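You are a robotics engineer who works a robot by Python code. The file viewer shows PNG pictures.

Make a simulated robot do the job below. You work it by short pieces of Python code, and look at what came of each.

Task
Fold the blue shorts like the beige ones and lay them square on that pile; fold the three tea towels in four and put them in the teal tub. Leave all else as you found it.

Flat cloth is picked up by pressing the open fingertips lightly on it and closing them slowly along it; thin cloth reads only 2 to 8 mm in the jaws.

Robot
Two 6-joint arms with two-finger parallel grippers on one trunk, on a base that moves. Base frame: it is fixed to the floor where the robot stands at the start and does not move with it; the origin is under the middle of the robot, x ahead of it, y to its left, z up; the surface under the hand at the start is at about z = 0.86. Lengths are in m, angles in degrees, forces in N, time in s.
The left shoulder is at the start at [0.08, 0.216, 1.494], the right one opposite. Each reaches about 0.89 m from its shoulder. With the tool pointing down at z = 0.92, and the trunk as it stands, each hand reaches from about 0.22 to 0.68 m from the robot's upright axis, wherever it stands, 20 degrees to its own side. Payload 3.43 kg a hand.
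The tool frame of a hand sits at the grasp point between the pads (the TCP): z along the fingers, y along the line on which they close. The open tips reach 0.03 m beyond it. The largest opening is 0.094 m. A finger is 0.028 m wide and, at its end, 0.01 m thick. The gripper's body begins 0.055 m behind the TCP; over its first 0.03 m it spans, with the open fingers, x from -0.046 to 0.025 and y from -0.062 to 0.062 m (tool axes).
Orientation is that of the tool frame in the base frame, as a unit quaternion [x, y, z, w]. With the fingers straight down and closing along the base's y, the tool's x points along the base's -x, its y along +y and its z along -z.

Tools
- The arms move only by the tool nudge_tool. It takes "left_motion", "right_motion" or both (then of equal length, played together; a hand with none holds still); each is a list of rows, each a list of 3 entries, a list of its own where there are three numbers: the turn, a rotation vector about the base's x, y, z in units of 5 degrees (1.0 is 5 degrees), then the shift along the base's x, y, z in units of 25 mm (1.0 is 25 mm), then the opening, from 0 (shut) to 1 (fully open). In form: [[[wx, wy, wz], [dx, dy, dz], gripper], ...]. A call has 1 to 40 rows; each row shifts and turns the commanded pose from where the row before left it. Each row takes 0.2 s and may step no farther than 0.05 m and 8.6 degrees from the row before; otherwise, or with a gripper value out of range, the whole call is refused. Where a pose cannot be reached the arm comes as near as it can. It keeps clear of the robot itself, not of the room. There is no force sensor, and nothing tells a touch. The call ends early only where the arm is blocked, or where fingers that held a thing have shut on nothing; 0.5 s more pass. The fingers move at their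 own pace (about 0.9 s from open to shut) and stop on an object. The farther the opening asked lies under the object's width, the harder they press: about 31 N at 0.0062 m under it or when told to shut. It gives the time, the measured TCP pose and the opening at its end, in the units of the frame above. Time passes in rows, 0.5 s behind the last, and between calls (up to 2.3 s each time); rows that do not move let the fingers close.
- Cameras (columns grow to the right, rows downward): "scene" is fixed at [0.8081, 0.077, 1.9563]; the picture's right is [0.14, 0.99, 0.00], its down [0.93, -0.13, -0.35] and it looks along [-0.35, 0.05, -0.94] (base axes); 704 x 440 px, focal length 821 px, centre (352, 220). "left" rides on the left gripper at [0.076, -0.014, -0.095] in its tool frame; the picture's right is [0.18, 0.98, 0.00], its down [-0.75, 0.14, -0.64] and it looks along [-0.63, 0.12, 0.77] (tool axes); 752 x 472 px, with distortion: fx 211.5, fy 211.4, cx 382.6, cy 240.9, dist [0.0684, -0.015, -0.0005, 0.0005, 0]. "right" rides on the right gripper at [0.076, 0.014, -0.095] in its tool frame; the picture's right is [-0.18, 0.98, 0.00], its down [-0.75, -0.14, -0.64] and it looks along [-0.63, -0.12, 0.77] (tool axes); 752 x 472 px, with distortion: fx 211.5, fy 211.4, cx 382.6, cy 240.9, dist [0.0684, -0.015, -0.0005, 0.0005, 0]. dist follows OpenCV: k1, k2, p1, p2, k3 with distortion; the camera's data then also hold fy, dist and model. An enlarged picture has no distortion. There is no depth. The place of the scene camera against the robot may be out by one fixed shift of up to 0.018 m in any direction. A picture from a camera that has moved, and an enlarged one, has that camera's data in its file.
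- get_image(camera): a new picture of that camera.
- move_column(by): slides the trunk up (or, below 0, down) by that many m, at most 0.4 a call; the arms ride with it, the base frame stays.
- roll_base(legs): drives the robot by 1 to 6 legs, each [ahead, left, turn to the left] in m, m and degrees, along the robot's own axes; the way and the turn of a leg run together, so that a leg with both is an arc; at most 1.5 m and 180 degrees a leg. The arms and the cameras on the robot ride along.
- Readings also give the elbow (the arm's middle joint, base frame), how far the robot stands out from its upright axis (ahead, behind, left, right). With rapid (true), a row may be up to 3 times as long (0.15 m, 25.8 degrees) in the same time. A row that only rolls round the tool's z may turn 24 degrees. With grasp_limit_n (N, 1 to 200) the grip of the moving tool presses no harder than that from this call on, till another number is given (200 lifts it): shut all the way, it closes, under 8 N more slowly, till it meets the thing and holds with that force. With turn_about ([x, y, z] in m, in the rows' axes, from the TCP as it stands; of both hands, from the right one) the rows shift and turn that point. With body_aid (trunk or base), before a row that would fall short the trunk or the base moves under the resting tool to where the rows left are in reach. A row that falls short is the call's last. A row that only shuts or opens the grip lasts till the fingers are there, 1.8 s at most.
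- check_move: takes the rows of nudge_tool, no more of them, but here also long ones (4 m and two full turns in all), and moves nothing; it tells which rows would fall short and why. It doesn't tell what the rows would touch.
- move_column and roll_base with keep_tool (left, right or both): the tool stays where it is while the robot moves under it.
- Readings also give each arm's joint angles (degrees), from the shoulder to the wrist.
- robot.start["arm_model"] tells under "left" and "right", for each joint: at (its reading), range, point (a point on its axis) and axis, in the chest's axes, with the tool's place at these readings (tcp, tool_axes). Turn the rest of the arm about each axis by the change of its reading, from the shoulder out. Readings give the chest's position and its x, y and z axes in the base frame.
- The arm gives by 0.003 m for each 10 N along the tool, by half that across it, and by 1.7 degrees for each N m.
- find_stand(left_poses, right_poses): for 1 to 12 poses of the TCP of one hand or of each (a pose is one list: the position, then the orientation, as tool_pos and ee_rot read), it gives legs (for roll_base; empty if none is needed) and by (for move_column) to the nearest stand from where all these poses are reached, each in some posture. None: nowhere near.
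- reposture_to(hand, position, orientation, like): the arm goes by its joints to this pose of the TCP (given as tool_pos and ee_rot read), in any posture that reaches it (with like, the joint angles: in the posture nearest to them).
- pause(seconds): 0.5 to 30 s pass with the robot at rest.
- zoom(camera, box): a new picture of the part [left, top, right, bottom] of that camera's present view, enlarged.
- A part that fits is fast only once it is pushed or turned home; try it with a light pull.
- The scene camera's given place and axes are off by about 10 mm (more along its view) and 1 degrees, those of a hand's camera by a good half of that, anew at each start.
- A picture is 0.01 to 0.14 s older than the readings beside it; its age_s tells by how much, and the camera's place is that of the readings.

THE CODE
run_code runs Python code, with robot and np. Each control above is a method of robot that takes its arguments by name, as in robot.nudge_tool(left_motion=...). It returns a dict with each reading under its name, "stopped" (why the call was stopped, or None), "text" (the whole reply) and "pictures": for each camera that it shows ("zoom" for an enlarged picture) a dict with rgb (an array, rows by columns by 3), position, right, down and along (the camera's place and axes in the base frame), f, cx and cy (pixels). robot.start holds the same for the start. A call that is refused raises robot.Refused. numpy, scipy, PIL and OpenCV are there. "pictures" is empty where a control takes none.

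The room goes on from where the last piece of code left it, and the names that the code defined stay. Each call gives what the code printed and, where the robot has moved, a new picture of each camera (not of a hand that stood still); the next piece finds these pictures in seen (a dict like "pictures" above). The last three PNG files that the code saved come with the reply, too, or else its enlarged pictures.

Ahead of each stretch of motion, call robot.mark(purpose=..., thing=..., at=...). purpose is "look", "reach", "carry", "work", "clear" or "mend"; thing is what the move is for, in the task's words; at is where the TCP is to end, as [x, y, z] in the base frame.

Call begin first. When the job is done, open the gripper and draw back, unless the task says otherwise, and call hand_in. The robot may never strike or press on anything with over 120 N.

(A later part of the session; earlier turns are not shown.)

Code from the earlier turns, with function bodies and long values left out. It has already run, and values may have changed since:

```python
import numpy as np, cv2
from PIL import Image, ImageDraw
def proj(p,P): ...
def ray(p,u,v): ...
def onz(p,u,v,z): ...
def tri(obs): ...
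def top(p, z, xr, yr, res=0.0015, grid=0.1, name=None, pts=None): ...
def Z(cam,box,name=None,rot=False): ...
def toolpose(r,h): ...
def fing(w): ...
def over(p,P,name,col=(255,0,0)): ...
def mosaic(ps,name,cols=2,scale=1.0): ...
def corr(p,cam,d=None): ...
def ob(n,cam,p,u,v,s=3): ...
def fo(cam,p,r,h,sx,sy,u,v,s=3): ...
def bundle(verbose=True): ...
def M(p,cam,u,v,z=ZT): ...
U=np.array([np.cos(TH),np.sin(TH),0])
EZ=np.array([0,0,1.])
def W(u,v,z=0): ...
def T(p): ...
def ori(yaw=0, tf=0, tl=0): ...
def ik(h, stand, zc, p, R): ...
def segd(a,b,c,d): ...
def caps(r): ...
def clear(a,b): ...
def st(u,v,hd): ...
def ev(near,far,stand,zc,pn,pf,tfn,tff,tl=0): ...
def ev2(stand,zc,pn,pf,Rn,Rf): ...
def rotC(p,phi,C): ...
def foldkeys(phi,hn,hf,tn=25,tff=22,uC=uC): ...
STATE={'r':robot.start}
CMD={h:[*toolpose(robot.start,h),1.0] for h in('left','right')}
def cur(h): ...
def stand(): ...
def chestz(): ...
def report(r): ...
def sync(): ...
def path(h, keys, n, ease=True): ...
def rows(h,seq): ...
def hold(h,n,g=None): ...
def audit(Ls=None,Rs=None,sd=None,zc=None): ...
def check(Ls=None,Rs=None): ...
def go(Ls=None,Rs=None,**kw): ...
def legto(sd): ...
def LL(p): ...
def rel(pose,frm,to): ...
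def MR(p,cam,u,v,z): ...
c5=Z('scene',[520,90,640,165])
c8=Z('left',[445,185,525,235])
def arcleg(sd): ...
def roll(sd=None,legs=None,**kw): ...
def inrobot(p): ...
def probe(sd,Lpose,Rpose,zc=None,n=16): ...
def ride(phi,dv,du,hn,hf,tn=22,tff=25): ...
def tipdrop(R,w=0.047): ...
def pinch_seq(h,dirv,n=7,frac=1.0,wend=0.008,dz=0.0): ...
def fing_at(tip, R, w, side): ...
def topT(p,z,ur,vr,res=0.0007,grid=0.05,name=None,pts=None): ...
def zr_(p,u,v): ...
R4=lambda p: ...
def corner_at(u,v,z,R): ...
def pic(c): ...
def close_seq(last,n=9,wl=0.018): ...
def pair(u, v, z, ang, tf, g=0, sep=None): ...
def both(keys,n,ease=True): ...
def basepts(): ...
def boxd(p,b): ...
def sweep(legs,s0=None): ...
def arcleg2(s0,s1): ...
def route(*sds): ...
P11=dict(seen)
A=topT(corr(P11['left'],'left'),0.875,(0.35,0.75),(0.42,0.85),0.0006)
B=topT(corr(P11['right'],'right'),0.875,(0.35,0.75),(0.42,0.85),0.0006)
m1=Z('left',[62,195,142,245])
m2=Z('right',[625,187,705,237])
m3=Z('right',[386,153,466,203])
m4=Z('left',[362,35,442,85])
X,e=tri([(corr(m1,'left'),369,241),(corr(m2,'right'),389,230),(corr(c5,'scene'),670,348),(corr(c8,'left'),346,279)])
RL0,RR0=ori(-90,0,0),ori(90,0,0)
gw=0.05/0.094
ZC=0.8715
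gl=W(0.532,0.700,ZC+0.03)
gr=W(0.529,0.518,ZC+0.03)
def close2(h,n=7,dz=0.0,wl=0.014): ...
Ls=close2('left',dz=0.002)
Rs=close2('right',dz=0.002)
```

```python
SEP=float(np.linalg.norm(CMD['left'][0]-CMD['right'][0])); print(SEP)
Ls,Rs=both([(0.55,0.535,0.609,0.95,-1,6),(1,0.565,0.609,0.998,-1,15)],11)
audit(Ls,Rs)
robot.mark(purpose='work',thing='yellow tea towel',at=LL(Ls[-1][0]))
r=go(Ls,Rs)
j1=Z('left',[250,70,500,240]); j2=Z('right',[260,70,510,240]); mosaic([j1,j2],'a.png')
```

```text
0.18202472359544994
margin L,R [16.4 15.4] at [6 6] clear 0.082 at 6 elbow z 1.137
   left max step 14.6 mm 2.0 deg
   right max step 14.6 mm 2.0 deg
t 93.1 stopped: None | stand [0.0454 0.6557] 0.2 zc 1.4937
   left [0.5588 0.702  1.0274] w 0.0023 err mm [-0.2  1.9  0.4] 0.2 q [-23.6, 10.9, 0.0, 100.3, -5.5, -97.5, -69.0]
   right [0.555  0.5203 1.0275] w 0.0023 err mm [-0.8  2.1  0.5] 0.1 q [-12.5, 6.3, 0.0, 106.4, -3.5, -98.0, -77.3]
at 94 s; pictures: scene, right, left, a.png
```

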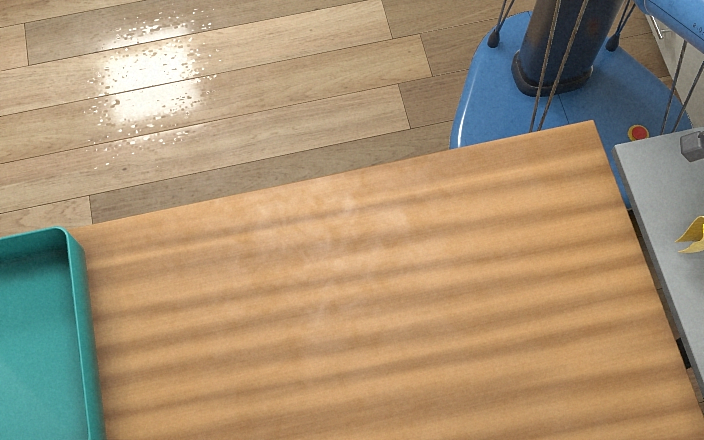

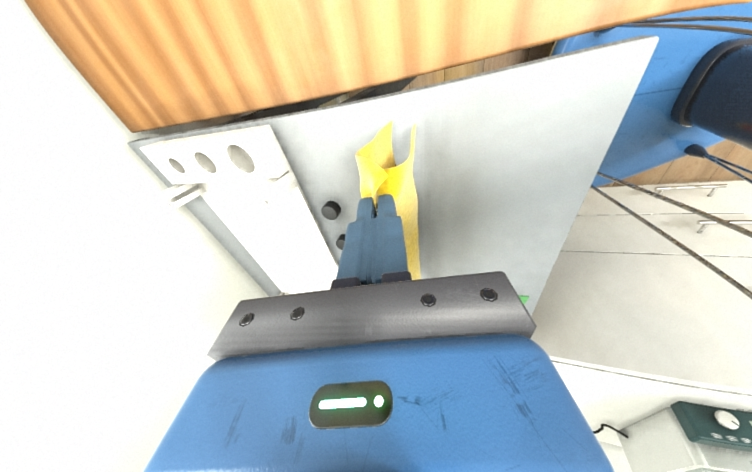

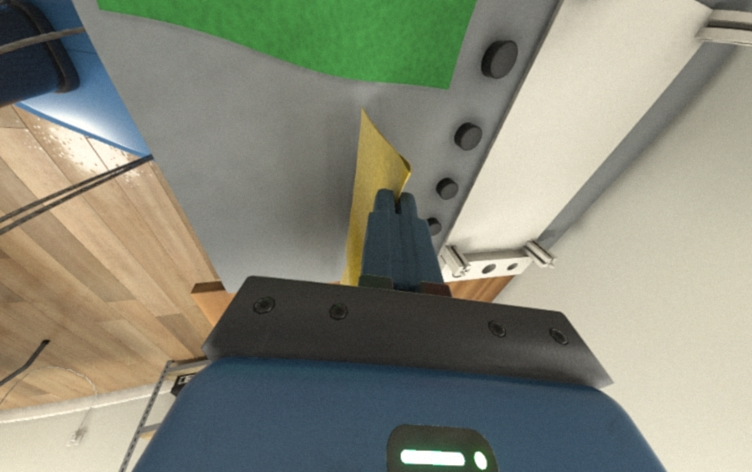

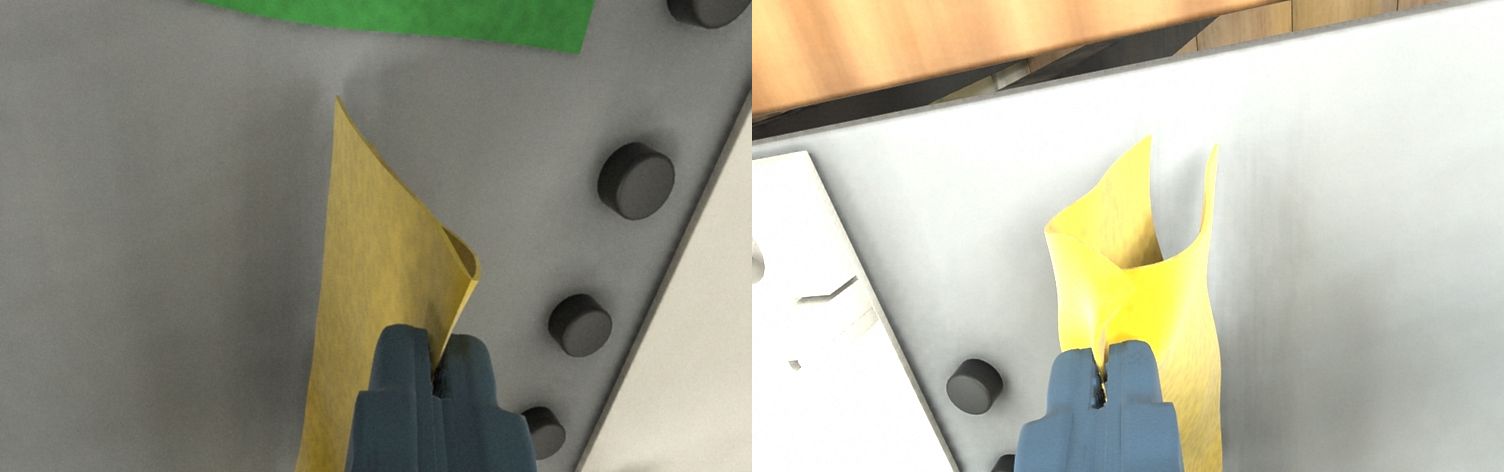

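```python
Ls,Rs=both([(0.2,0.558,0.609,0.975,-1,19),(0.45,0.522,0.609,0.953,-1,27),(0.8,0.470,0.609,0.908,-1,39),(1,0.442,0.609,0.889,-1,45)],14)
audit(Ls,Rs)
robot.mark(purpose='work',thing='yellow tea towel',at=LL(Ls[-1][0]))
r=go(Ls,Rs)
j1=Z('left',[300,100,600,290]); j2=Z('right',[180,100,480,290]); mosaic([j1,j2],'a.png')
```

```text
margin L,R [19.5 18.8] at [0 0] clear 0.082 at 1 elbow z 1.13
   left max step 19.4 mm 3.1 deg
   right max step 19.4 mm 3.1 deg
t 97.9 stopped: None | stand [0.0454 0.6557] 0.2 zc 1.4937
   left [0.4218 0.7017 0.9103] w 0.0023 err mm [-0.7  1.3  0.1] 0.6 q [-47.3, -19.6, 0.0, 100.9, -39.0, -53.1, -28.0]
   right [0.4185 0.5205 0.911 ] w 0.0023 err mm [-0.9  2.1  0.8] 0.1 q [-30.3, -27.4, 0.0, 106.0, -32.7, -43.0, -41.4]
at 98 s; pictures: scene, right, left, a.png
```

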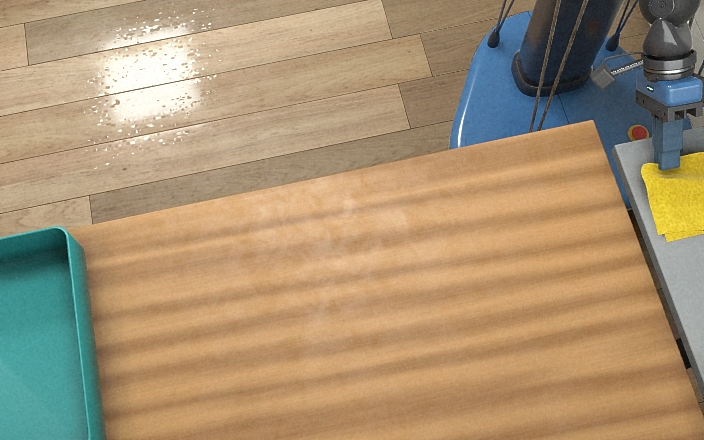

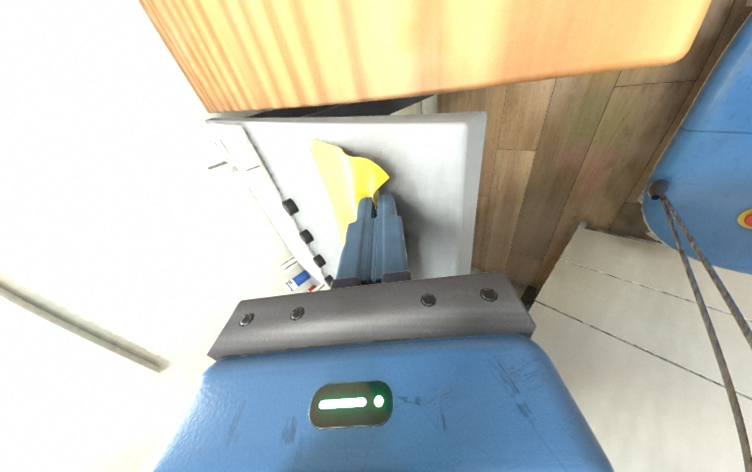

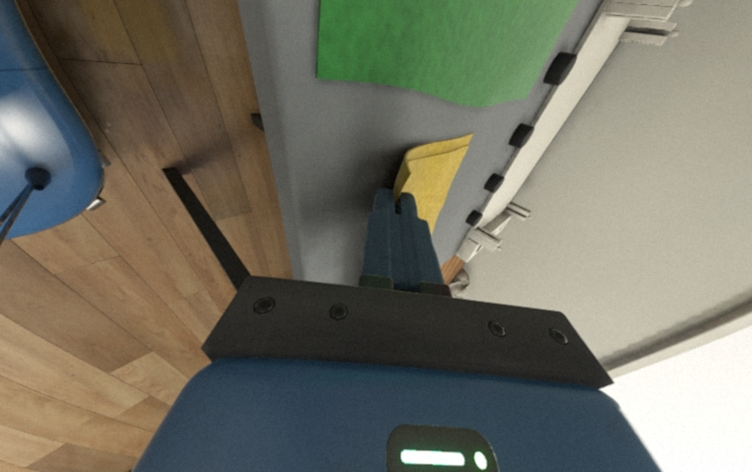

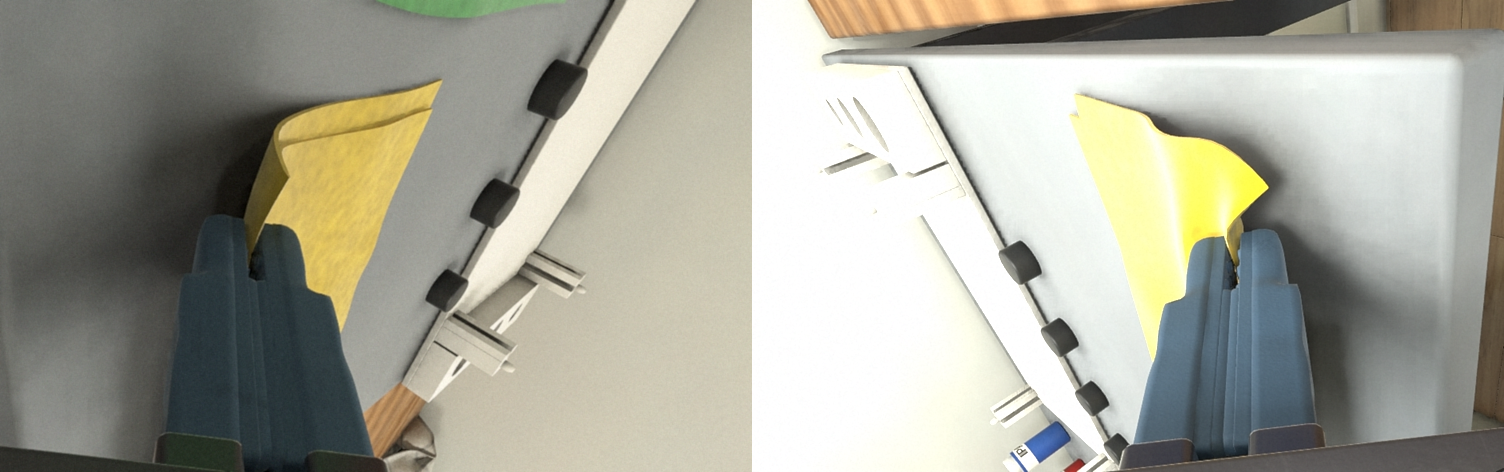

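```python
go_=0.024/0.094
Ls,Rs=both([(0.25,0.441,0.609,0.894,-1,43,go_),(0.55,0.420,0.609,0.915,-1,32,go_),(1,0.47,0.64,0.975,-1,8,0.4)],12,False)
audit(Ls,Rs)
robot.mark(purpose='clear',thing='yellow tea towel',at=LL(Ls[-1][0]))
r=go(Ls,Rs)
P12={c:pic(c) for c in('left','right','scene')}
A=topT(corr(P12['left'],'left'),0.879,(0.36,0.68),(0.44,0.9),0.0006)
B=topT(corr(P12['right'],'right'),0.879,(0.36,0.68),(0.44,0.9),0.0006)
Image.fromarray(np.hstack([A,B])).save('a.png')
```

```text
margin L,R [11.9 11.8] at [11 11] clear 0.082 at 10 elbow z 1.13
   left max step 25.8 mm 5.1 deg
   right max step 25.8 mm 5.1 deg
t 100.9 stopped: None | stand [0.0454 0.6558] 0.2 zc 1.4938
   left [0.4664 0.7332 1.0048] w 0.0377 err mm [-1.2  2.   0.1] 0.3 q [-23.4, -1.1, 0.0, 111.7, -2.9, -103.3, -68.5]
   right [0.4633 0.5509 1.0058] w 0.0377 err mm [-1.1  1.7  1.1] 0.6 q [-20.4, -2.8, 0.0, 113.7, -3.3, -103.7, -69.7]
at 101 s; pictures: scene, right, left, a.png
```

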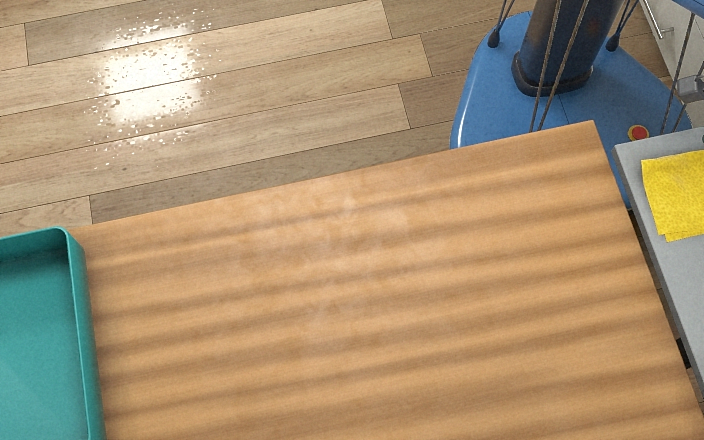

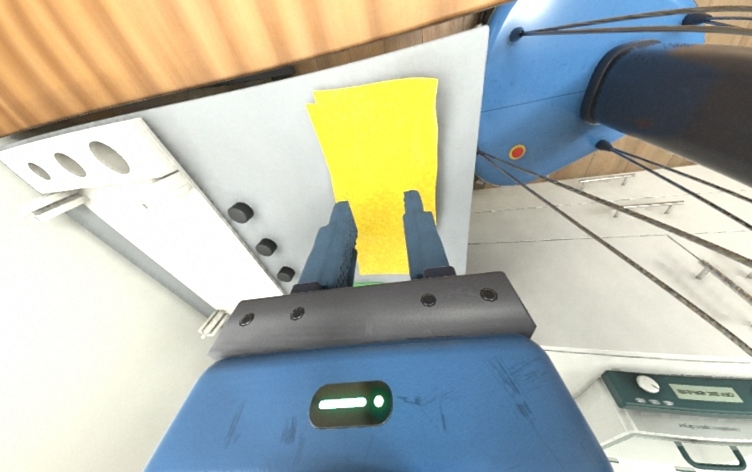

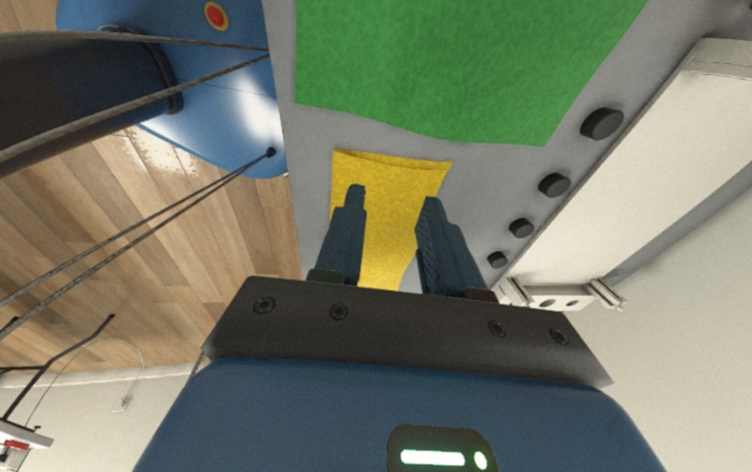

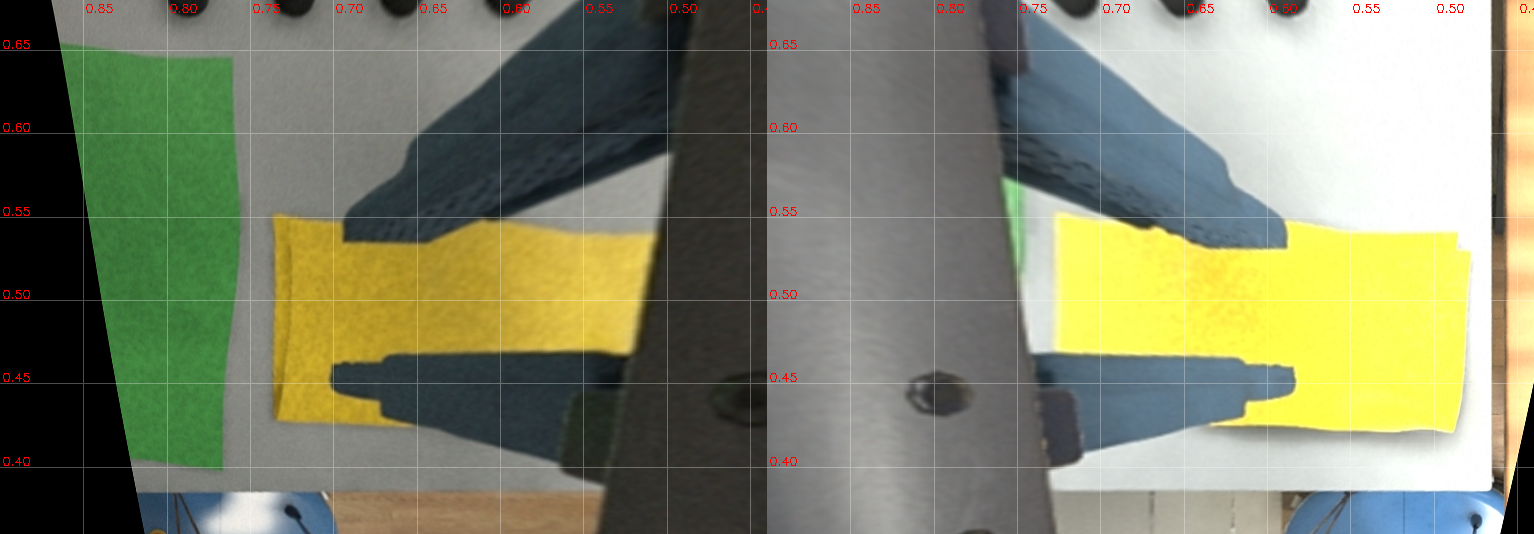

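```python
SEP=0.196
Ls,Rs=both([(0.6,0.515,0.82,0.97,0,3,0.5),(1,0.53,0.887,0.925,0,0,gw)],13)
audit(Ls,Rs); check(Ls,Rs)
def cabclear(Ls,sd=None,h='left'):
    m=9
    for p,R,g in Ls:
        a=ik(h,sd or stand(),chestz(),p,R)
        cs=caps(a)+[(p+R.apply([0.10,0,-0.13]),p+R.apply([0.09,0,-0.10]),0.025)]
        for A_,B_,rad in cs:
            P=T(A_+np.linspace(0,1,9)[:,None]*(B_-A_)); m=min(m,float(boxd(P,(-0.6,0.37,1.065,1.6)).min()-rad))
    return round(m,3)
print('cab',cabclear(Ls))
robot.mark(purpose='reach',thing='green tea towel',at=LL(Ls[-1][0]))
r=go(Ls,Rs)
P13={c:pic(c) for c in('left','right')}
A=topT(corr(P13['left'],'left'),0.875,(0.36,0.72),(0.70,1.15),0.0006)
B=topT(corr(P13['right'],'right'),0.875,(0.36,0.72),(0.70,1.15),0.0006)
Image.fromarray(np.hstack([A,B])).save('a.png')
```

```text
margin L,R [ 9.  10.9] at [7 2] clear 0.084 at 0 elbow z 1.131
   left max step 29.1 mm 0.8 deg
   right max step 27.0 mm 0.8 deg
every row is in reach
cab 0.071
t 104.1 stopped: None | stand [0.0454 0.6557] 0.2 zc 1.4937
   left [0.5289 0.987  0.9547] w 0.0486 err mm [-1.3  1.9 -0.3] 0.3 q [16.4, 10.3, 0.0, 89.3, 0.3, -99.6, -106.5]
   right [0.5291 0.7917 0.9559] w 0.0486 err mm [-1.2  2.6  0.9] 0.4 q [-41.4, 31.0, 0.0, 58.2, -0.3, -89.2, -48.4]
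at 104 s; pictures: scene, right, left, a.png
```

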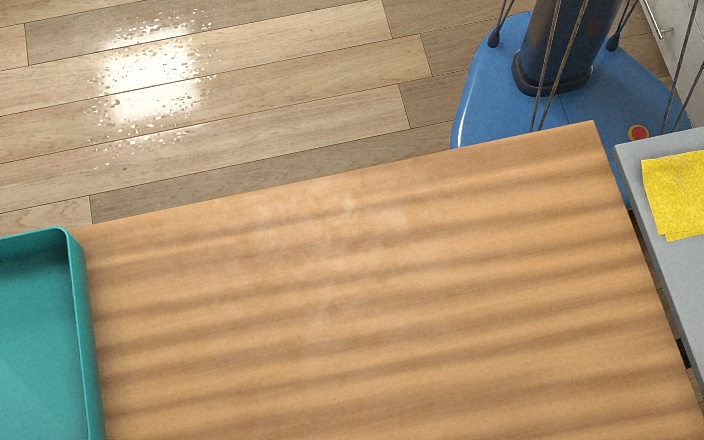

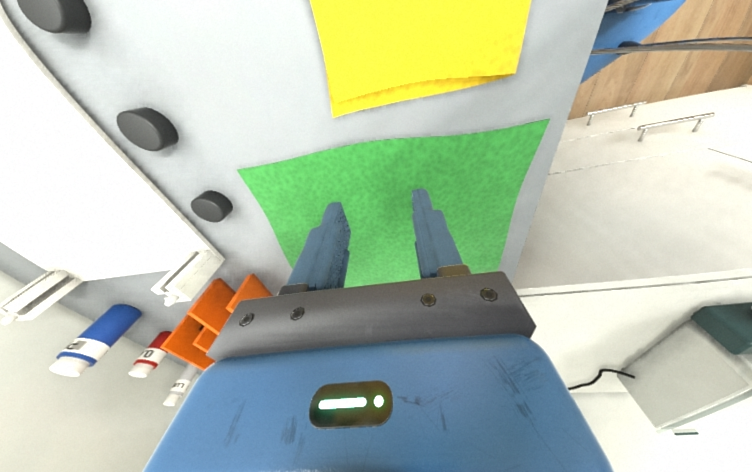

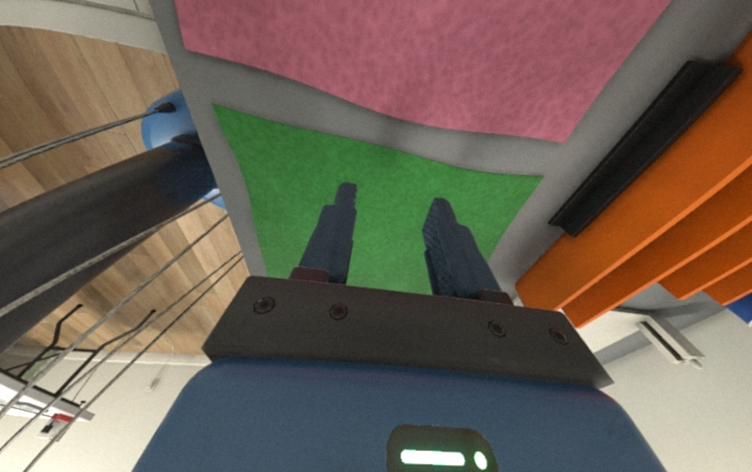

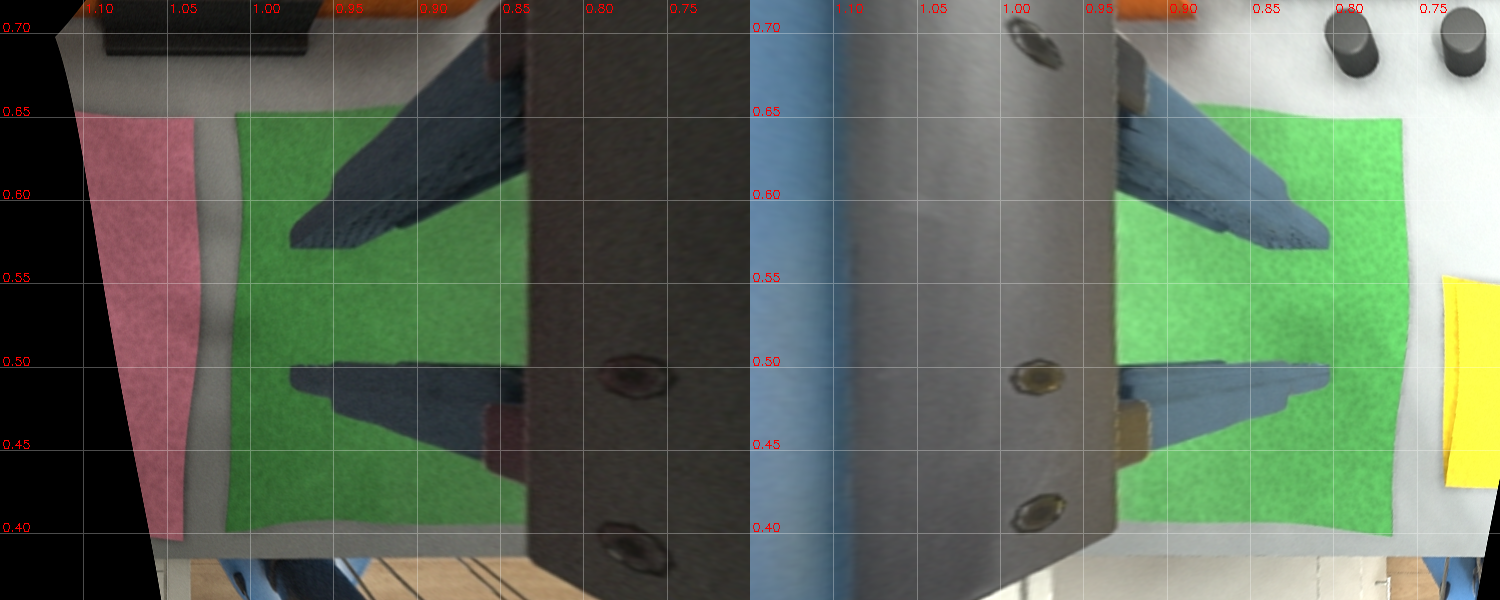

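```python
n1=Z('left',[0,0,230,130],'a.png'); n2=Z('right',[480,200,752,400],'b.png')
for c in('left','right'): print(T(corr(P13[c],c)['position']))
```

```text
[0.5092 1.0613 1.0472]
[0.5107 0.7105 1.0582]
at 104 s; pictures: a.png, b.png
```

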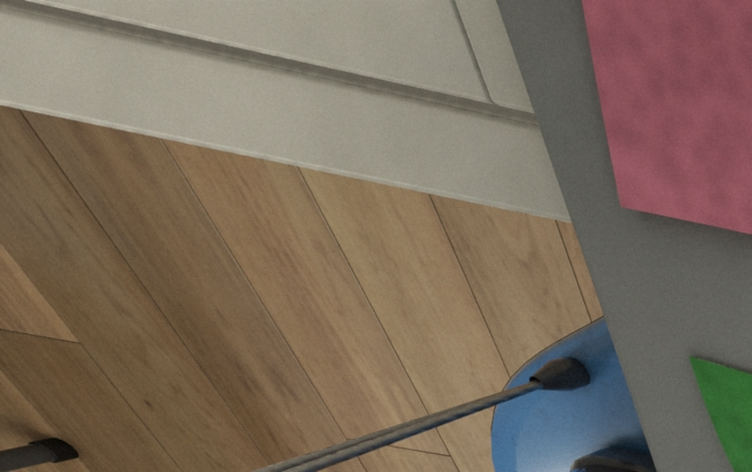

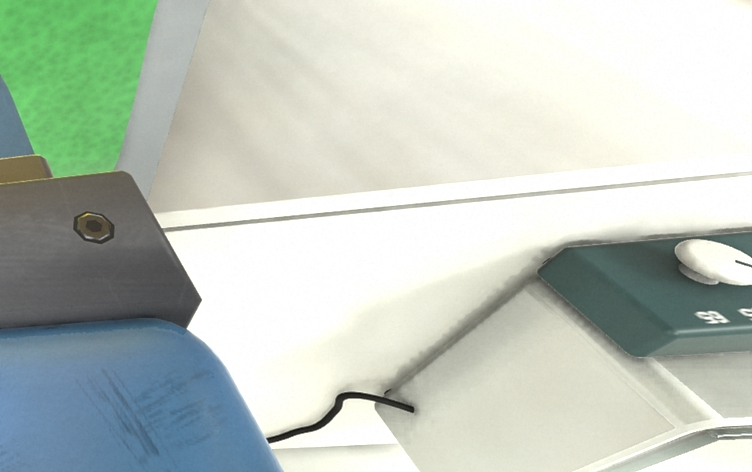

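```python
def plane(p,cam,a,b):
    q=corr(p,cam); n=np.cross(ray(q,*a),ray(q,*b)); return n/np.linalg.norm(n),q['position']
def line2(A,B,u):
    Mx=np.array([A[0],B[0],U]); return T(np.linalg.solve(Mx,[A[0]@A[1],B[0]@B[1],u]))
for u in (0.35,0.0):
    print('front top edge',line2(plane(n1,'left',(0,107),(565,221)),plane(n2,'right',(160,214),(751,161)),u))
    print('step',line2(plane(n1,'left',(0,8),(535,125)),plane(n2,'right',(165,230),(751,173)),u))
for z in (0.8,0.85,0.9): print(z,'machine corners',[T(onz(corr(n2,'right'),u,v,z)).round(3).tolist() for u,v in[(540,272),(385,392),(570,248)]])
```

```text
front top edge [0.35   1.0297 0.834 ]
step [0.35   1.0475 0.8351]
front top edge [0.     1.0281 0.8383]
step [0.     1.0462 0.8343]
0.8 machine corners [[-0.021, 1.217, 0.8], [-0.011, 1.475, 0.8], [-0.021, 1.18, 0.8]]
0.85 machine corners [[0.082, 1.119, 0.85], [0.09, 1.327, 0.85], [0.082, 1.089, 0.85]]
0.9 machine corners [[0.185, 1.021, 0.9], [0.191, 1.179, 0.9], [0.185, 0.998, 0.9]]
at 104 s; pictures: none, as the robot has not moved
```

```python
def press_pinch(h,p,R,g,nd=5,nc=8,wl=0.014,rise=0.0012):
    s=path(h,[(0.7,p+[0,0,0.008],R,g),(1,p,R,g)],nd)
    ws=[g*0.094]+list(np.linspace(g*0.094,wl,nc+1)[1:])+[0]*4
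    return s+[(p+EZ*rise*(i+1)/len(ws),R,w/0.094) for i,w in enumerate(ws)]
gl=W(0.530,0.984,0.9030); gr=W(0.527,0.776,0.9030)
Ls=press_pinch('left',gl,RL0,gw); Rs=press_pinch('right',gr,RR0,gw)
audit(Ls,Rs)
robot.mark(purpose='reach',thing='green tea towel',at=LL(gl))
r=go(Ls,Rs)
```

```text
margin L,R [17.8 23.8] at [0 4] clear 0.093 at 0 elbow z 1.144
   left max step 15.6 mm 0.0 deg
   right max step 16.5 mm 0.0 deg
t 115.1 stopped: None | stand [0.0454 0.6557] 0.2 zc 1.4937
   left [0.5293 0.9859 0.9067] w 0.0023 err mm [-0.8  1.8  2.5] 0.3 q [16.1, 10.4, 0.0, 80.4, 0.1, -90.6, -106.4]
   right [0.5256 0.7783 0.9066] w 0.0026 err mm [-1.7  2.2  2.4] 0.2 q [-40.4, 30.9, 0.0, 49.3, -0.1, -80.1, -49.4]
at 115 s; pictures: scene, right, left
```

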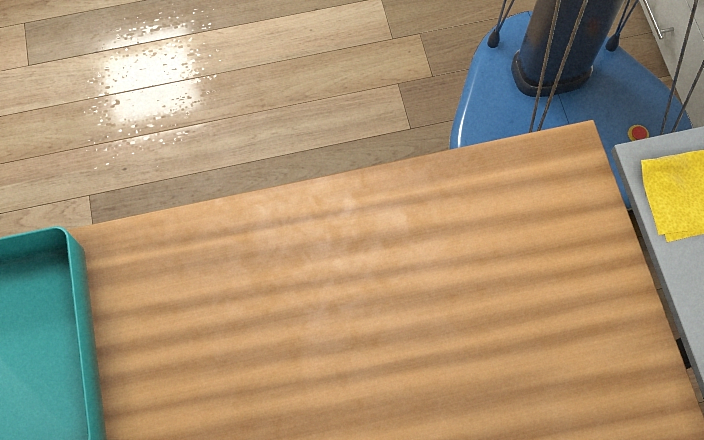

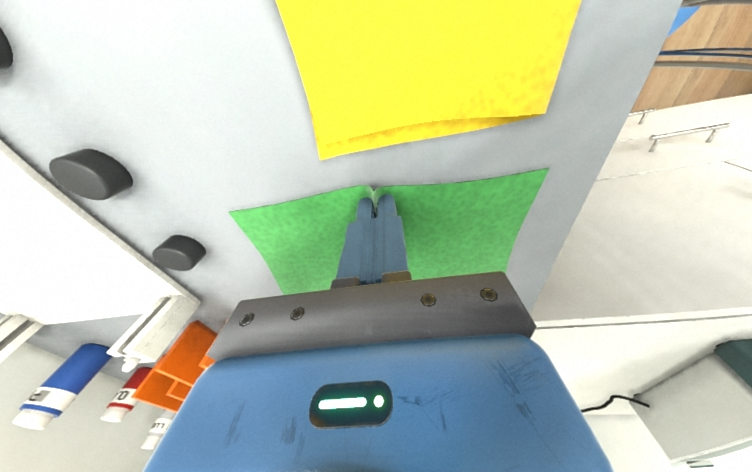

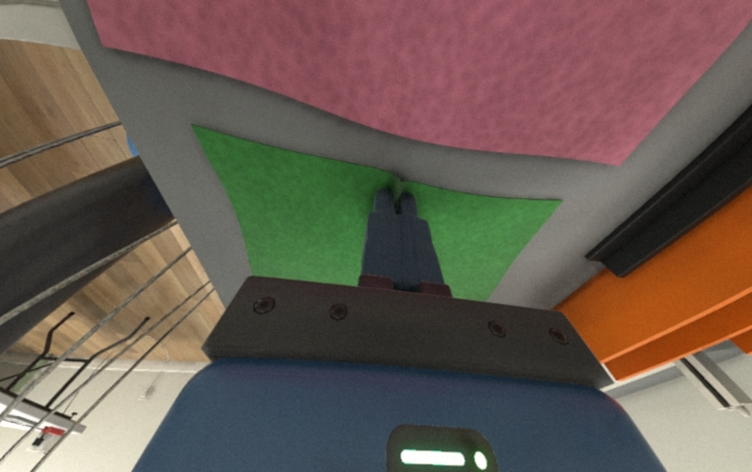

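```python
SEP=float(np.linalg.norm(CMD['left'][0]-CMD['right'][0]))
vc=0.880
Ls,Rs=both([(0.22,0.540,vc,0.945,-0.8,5),(0.40,0.615,vc,1.0,-0.8,14),(0.48,0.630,vc,0.996,-0.8,16),(0.58,0.622,vc,0.974,-0.8,19),(0.72,0.588,vc,0.953,-0.8,25),(0.9,0.536,vc,0.908,-0.8,33),(1,0.510,vc,0.888,-0.8,37)],28,False)
audit(Ls,Rs); t=robot.check_move(left_motion=rows('left',Ls),right_motion=rows('right',Rs))['text']; print(t[:300])
if t.startswith('every'):
    robot.mark(purpose='work',thing='green tea towel',at=LL(Ls[-1][0]))
    r=go(Ls,Rs)
    j1=Z('left',[300,100,600,290]); j2=Z('right',[180,100,480,290]); mosaic([j1,j2],'a.png')
```

```text
margin L,R [15.9 22.6] at [7 7] clear 0.088 at 27 elbow z 1.13
   left max step 22.4 mm 2.1 deg
   right max step 22.4 mm 2.1 deg
every row is in reach
t 121.1 stopped: None | stand [0.0453 0.6557] 0.2 zc 1.4938
   left [0.4914 0.9856 0.9121] w 0.0023 err mm [-2.1  1.2  0.1] 0.2 q [26.0, -12.9, 0.0, 99.3, 19.8, -54.0, -123.9]
   right [0.4897 0.7782 0.9128] w 0.0026 err mm [-1.   1.9  0.8] 0.3 q [-54.9, 11.3, 0.0, 72.9, -33.1, -65.8, -25.1]
at 121 s; pictures: scene, right, left, a.png
```

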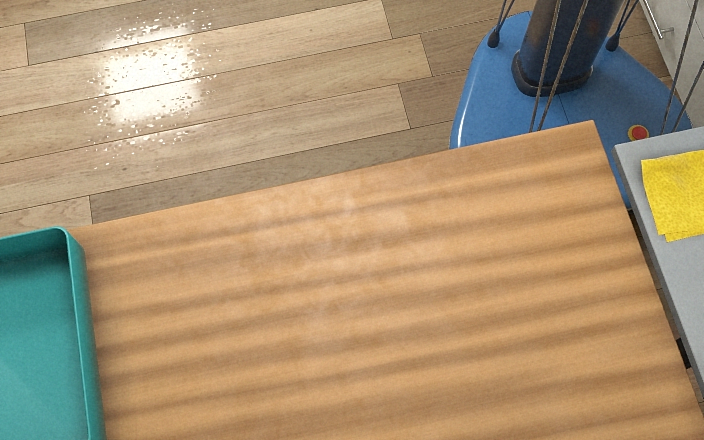

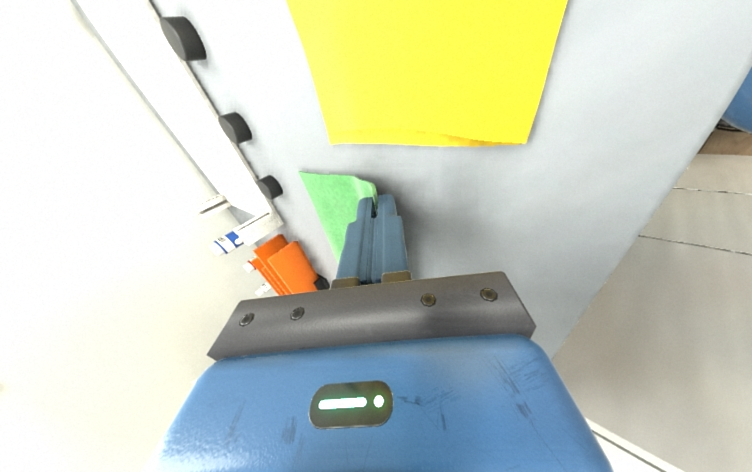

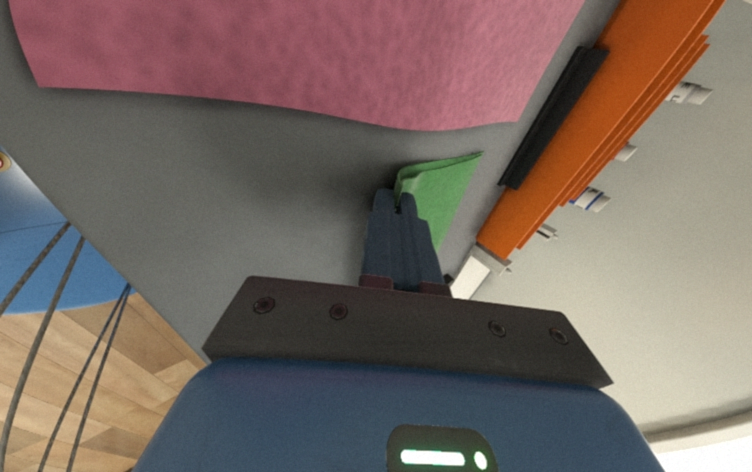

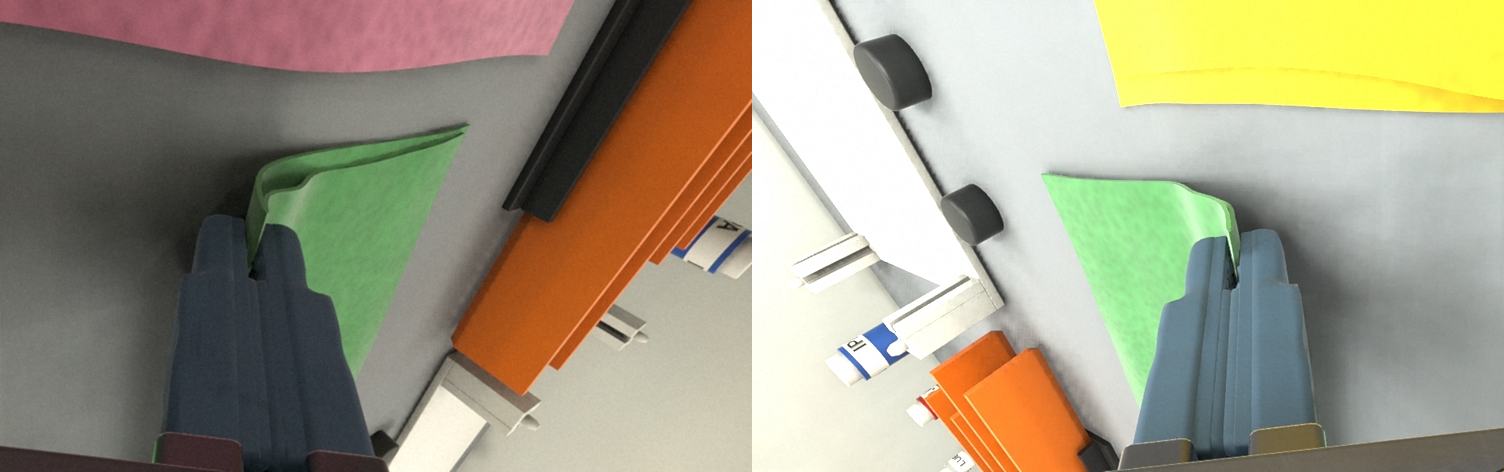

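```python
k=[(0.14,pair(0.509,vc,0.893,-0.8,35,go_)),(0.3,pair(0.492,vc,0.915,-0.8,25,go_))]
g3=0.06/0.094
pl=W(0.553,0.881,0.955); pr=W(0.485,0.607,0.955)
Ls=path('left',[(f,*p[0]) for f,p in k]+[(0.65,W(0.52,0.945,0.985),ori(-45,10,0),0.45),(1,pl,ori(0,0,0),g3)],23,False)
Rs=path('right',[(f,*p[1]) for f,p in k]+[(0.65,W(0.48,0.69,0.985),ori(45,10,0),0.45),(1,pr,ori(0,0,0),g3)],23,False)
audit(Ls,Rs); t=robot.check_move(left_motion=rows('left',Ls),right_motion=rows('right',Rs))['text']; print(t[:300])
if t.startswith('every'):
    robot.mark(purpose='reach',thing='green and yellow tea towels',at=LL(pl))
    r=go(Ls,Rs)
    P14={c:pic(c) for c in('left','right')}
    A=topT(corr(P14['left'],'left'),0.879,(0.38,0.72),(0.70,1.12),0.0006)
    B=topT(corr(P14['right'],'right'),0.879,(0.38,0.72),(0.42,0.84),0.0006)
    Image.fromarray(np.hstack([A,B])).save('a.png')
    o1=Z('left',[520,60,752,330],'b.png',True)
```

```text
margin L,R [15.3 14.2] at [20 20] clear 0.088 at 0 elbow z 1.13
   left max step 12.6 mm 7.7 deg
   right max step 15.0 mm 7.4 deg
every row is in reach
t 126.6 stopped: None | stand [0.0453 0.6557] 0.2 zc 1.4937
   left [0.5516 0.8828 0.9549] w 0.0603 err mm [-1.6  1.6 -0.1] 0.3 q [1.7, 11.0, 0.0, 88.3, -0.1, -99.1, -2.0]
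   right [0.4841 0.6093 0.9555] w 0.0595 err mm [-1.2  2.2  0.5] 0.2 q [-25.5, 6.4, 0.0, 94.3, 0.1, -100.8, 25.6]
at 127 s; pictures: scene, right, left, a.png, b.png
```

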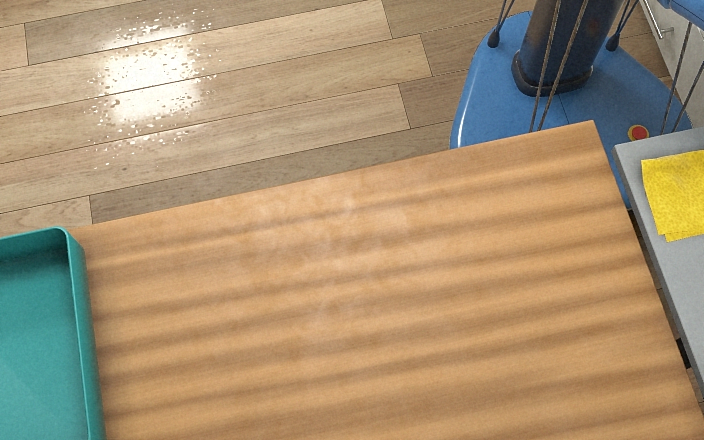

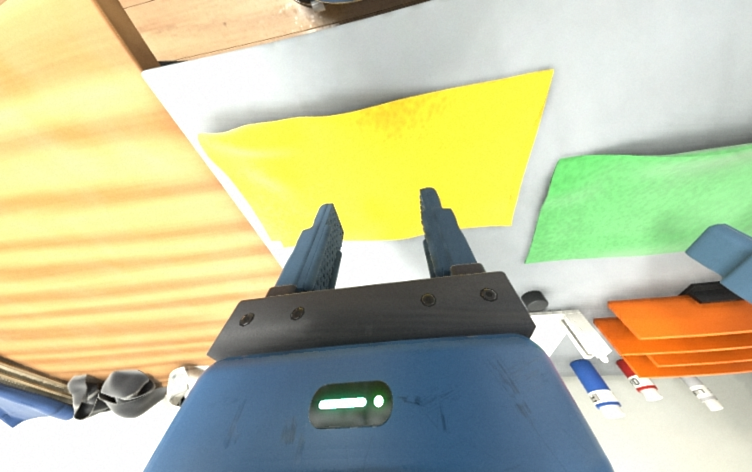

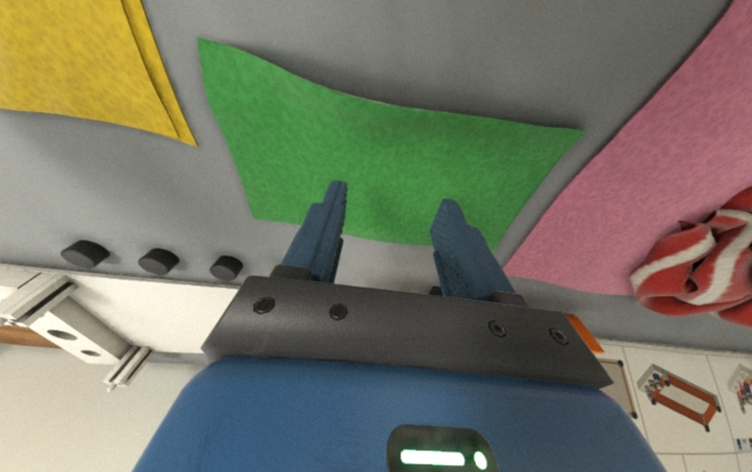

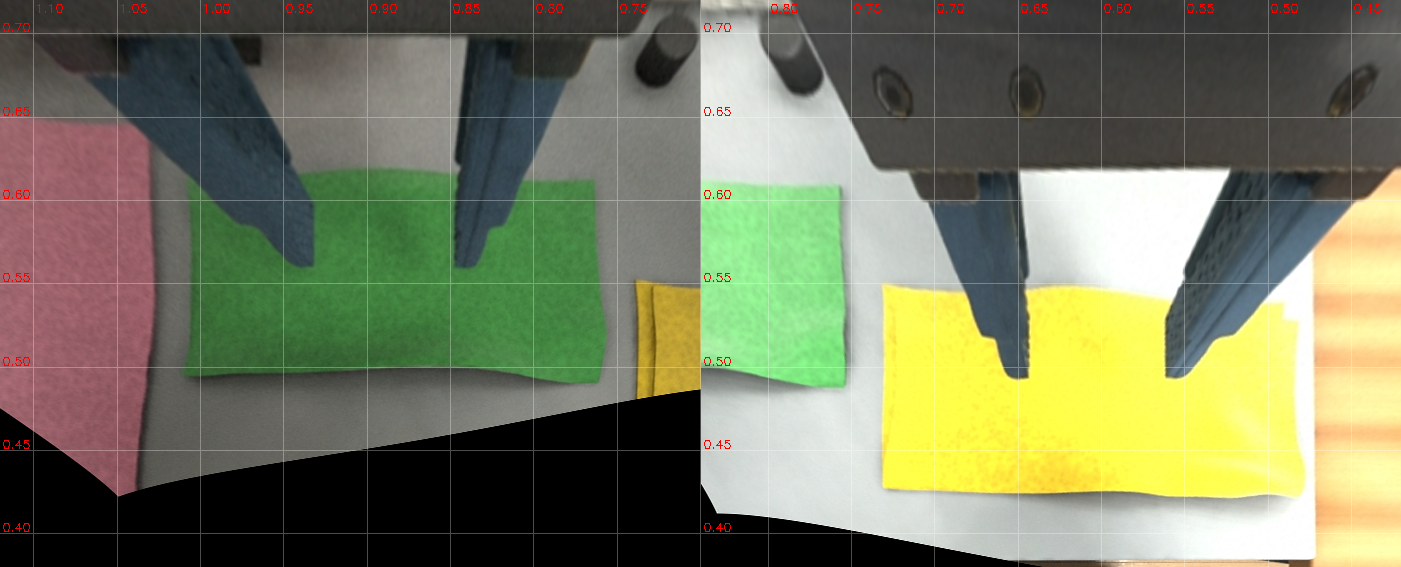

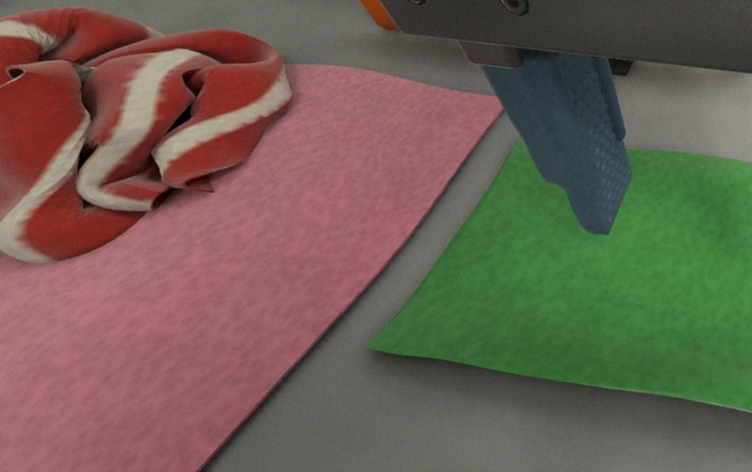

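```python
sync()
g3=0.066/0.094
gl=W(0.555,0.8825,0.905); gr=W(0.485,0.6075,0.905)
Ls=press_pinch('left',gl,ori(0,0,0),g3,nc=6,wl=0.016); Rs=press_pinch('right',gr,ori(-1,0,0),g3,nc=6,wl=0.016)
Ls=Ls[:-2]; Rs=Rs[:-2]
robot.mark(purpose='reach',thing='green and yellow tea towels',at=LL(gl))
r=go(Ls,Rs)
```

```text
t 132.8 stopped: None | stand [0.0454 0.6557] 0.2 zc 1.4938
   left [0.5558 0.8826 0.9072] w 0.006 err mm [0.8 0.2 1.2] 0.3 q [1.7, 12.3, 0.0, 77.9, -0.1, -90.5, -1.9]
   right [0.4853 0.6069 0.9072] w 0.0104 err mm [ 0.4 -0.5  1.2] 0.2 q [-25.3, 6.4, 0.0, 85.6, -0.1, -91.9, 26.4]
at 133 s; pictures: scene, right, left
```

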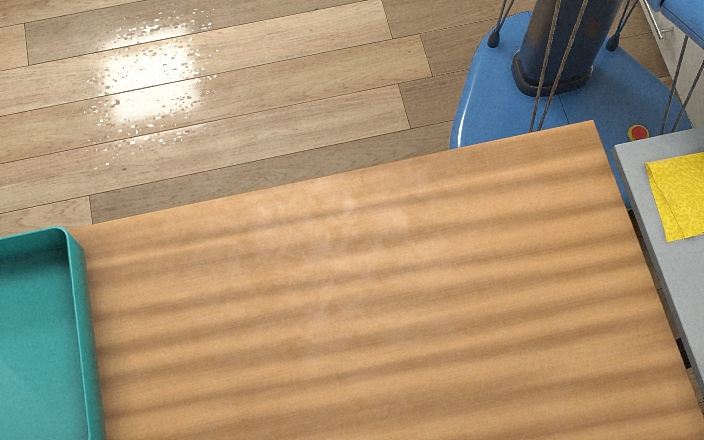

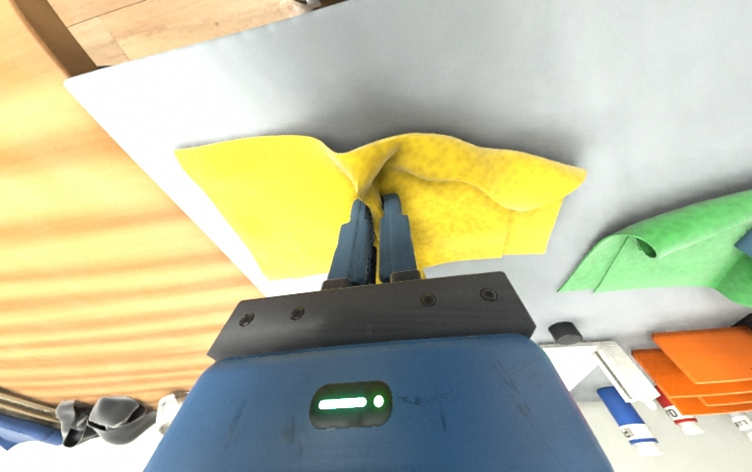

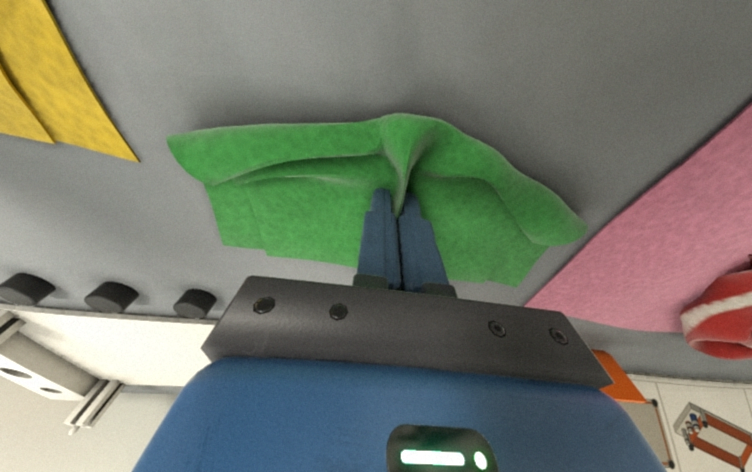

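```python
P15=dict(seen)
j1=Z('left',[150,95,400,270]); j2=Z('left',[360,95,610,300]); j3=Z('right',[160,110,410,285]); j4=Z('right',[350,110,600,285]); mosaic([j1,j2,j3,j4],'a.png')
A=topT(corr(P15['left'],'left'),0.879,(0.40,0.68),(0.70,1.08),0.0005)
B=topT(corr(P15['right'],'right'),0.879,(0.40,0.68),(0.44,0.86),0.0005)
Image.fromarray(np.hstack([A,B])).save('b.png')
j5=Z('scene',[604,135,704,260],'c.png')
```

```text
at 139 s; pictures: a.png, b.png, c.png
```

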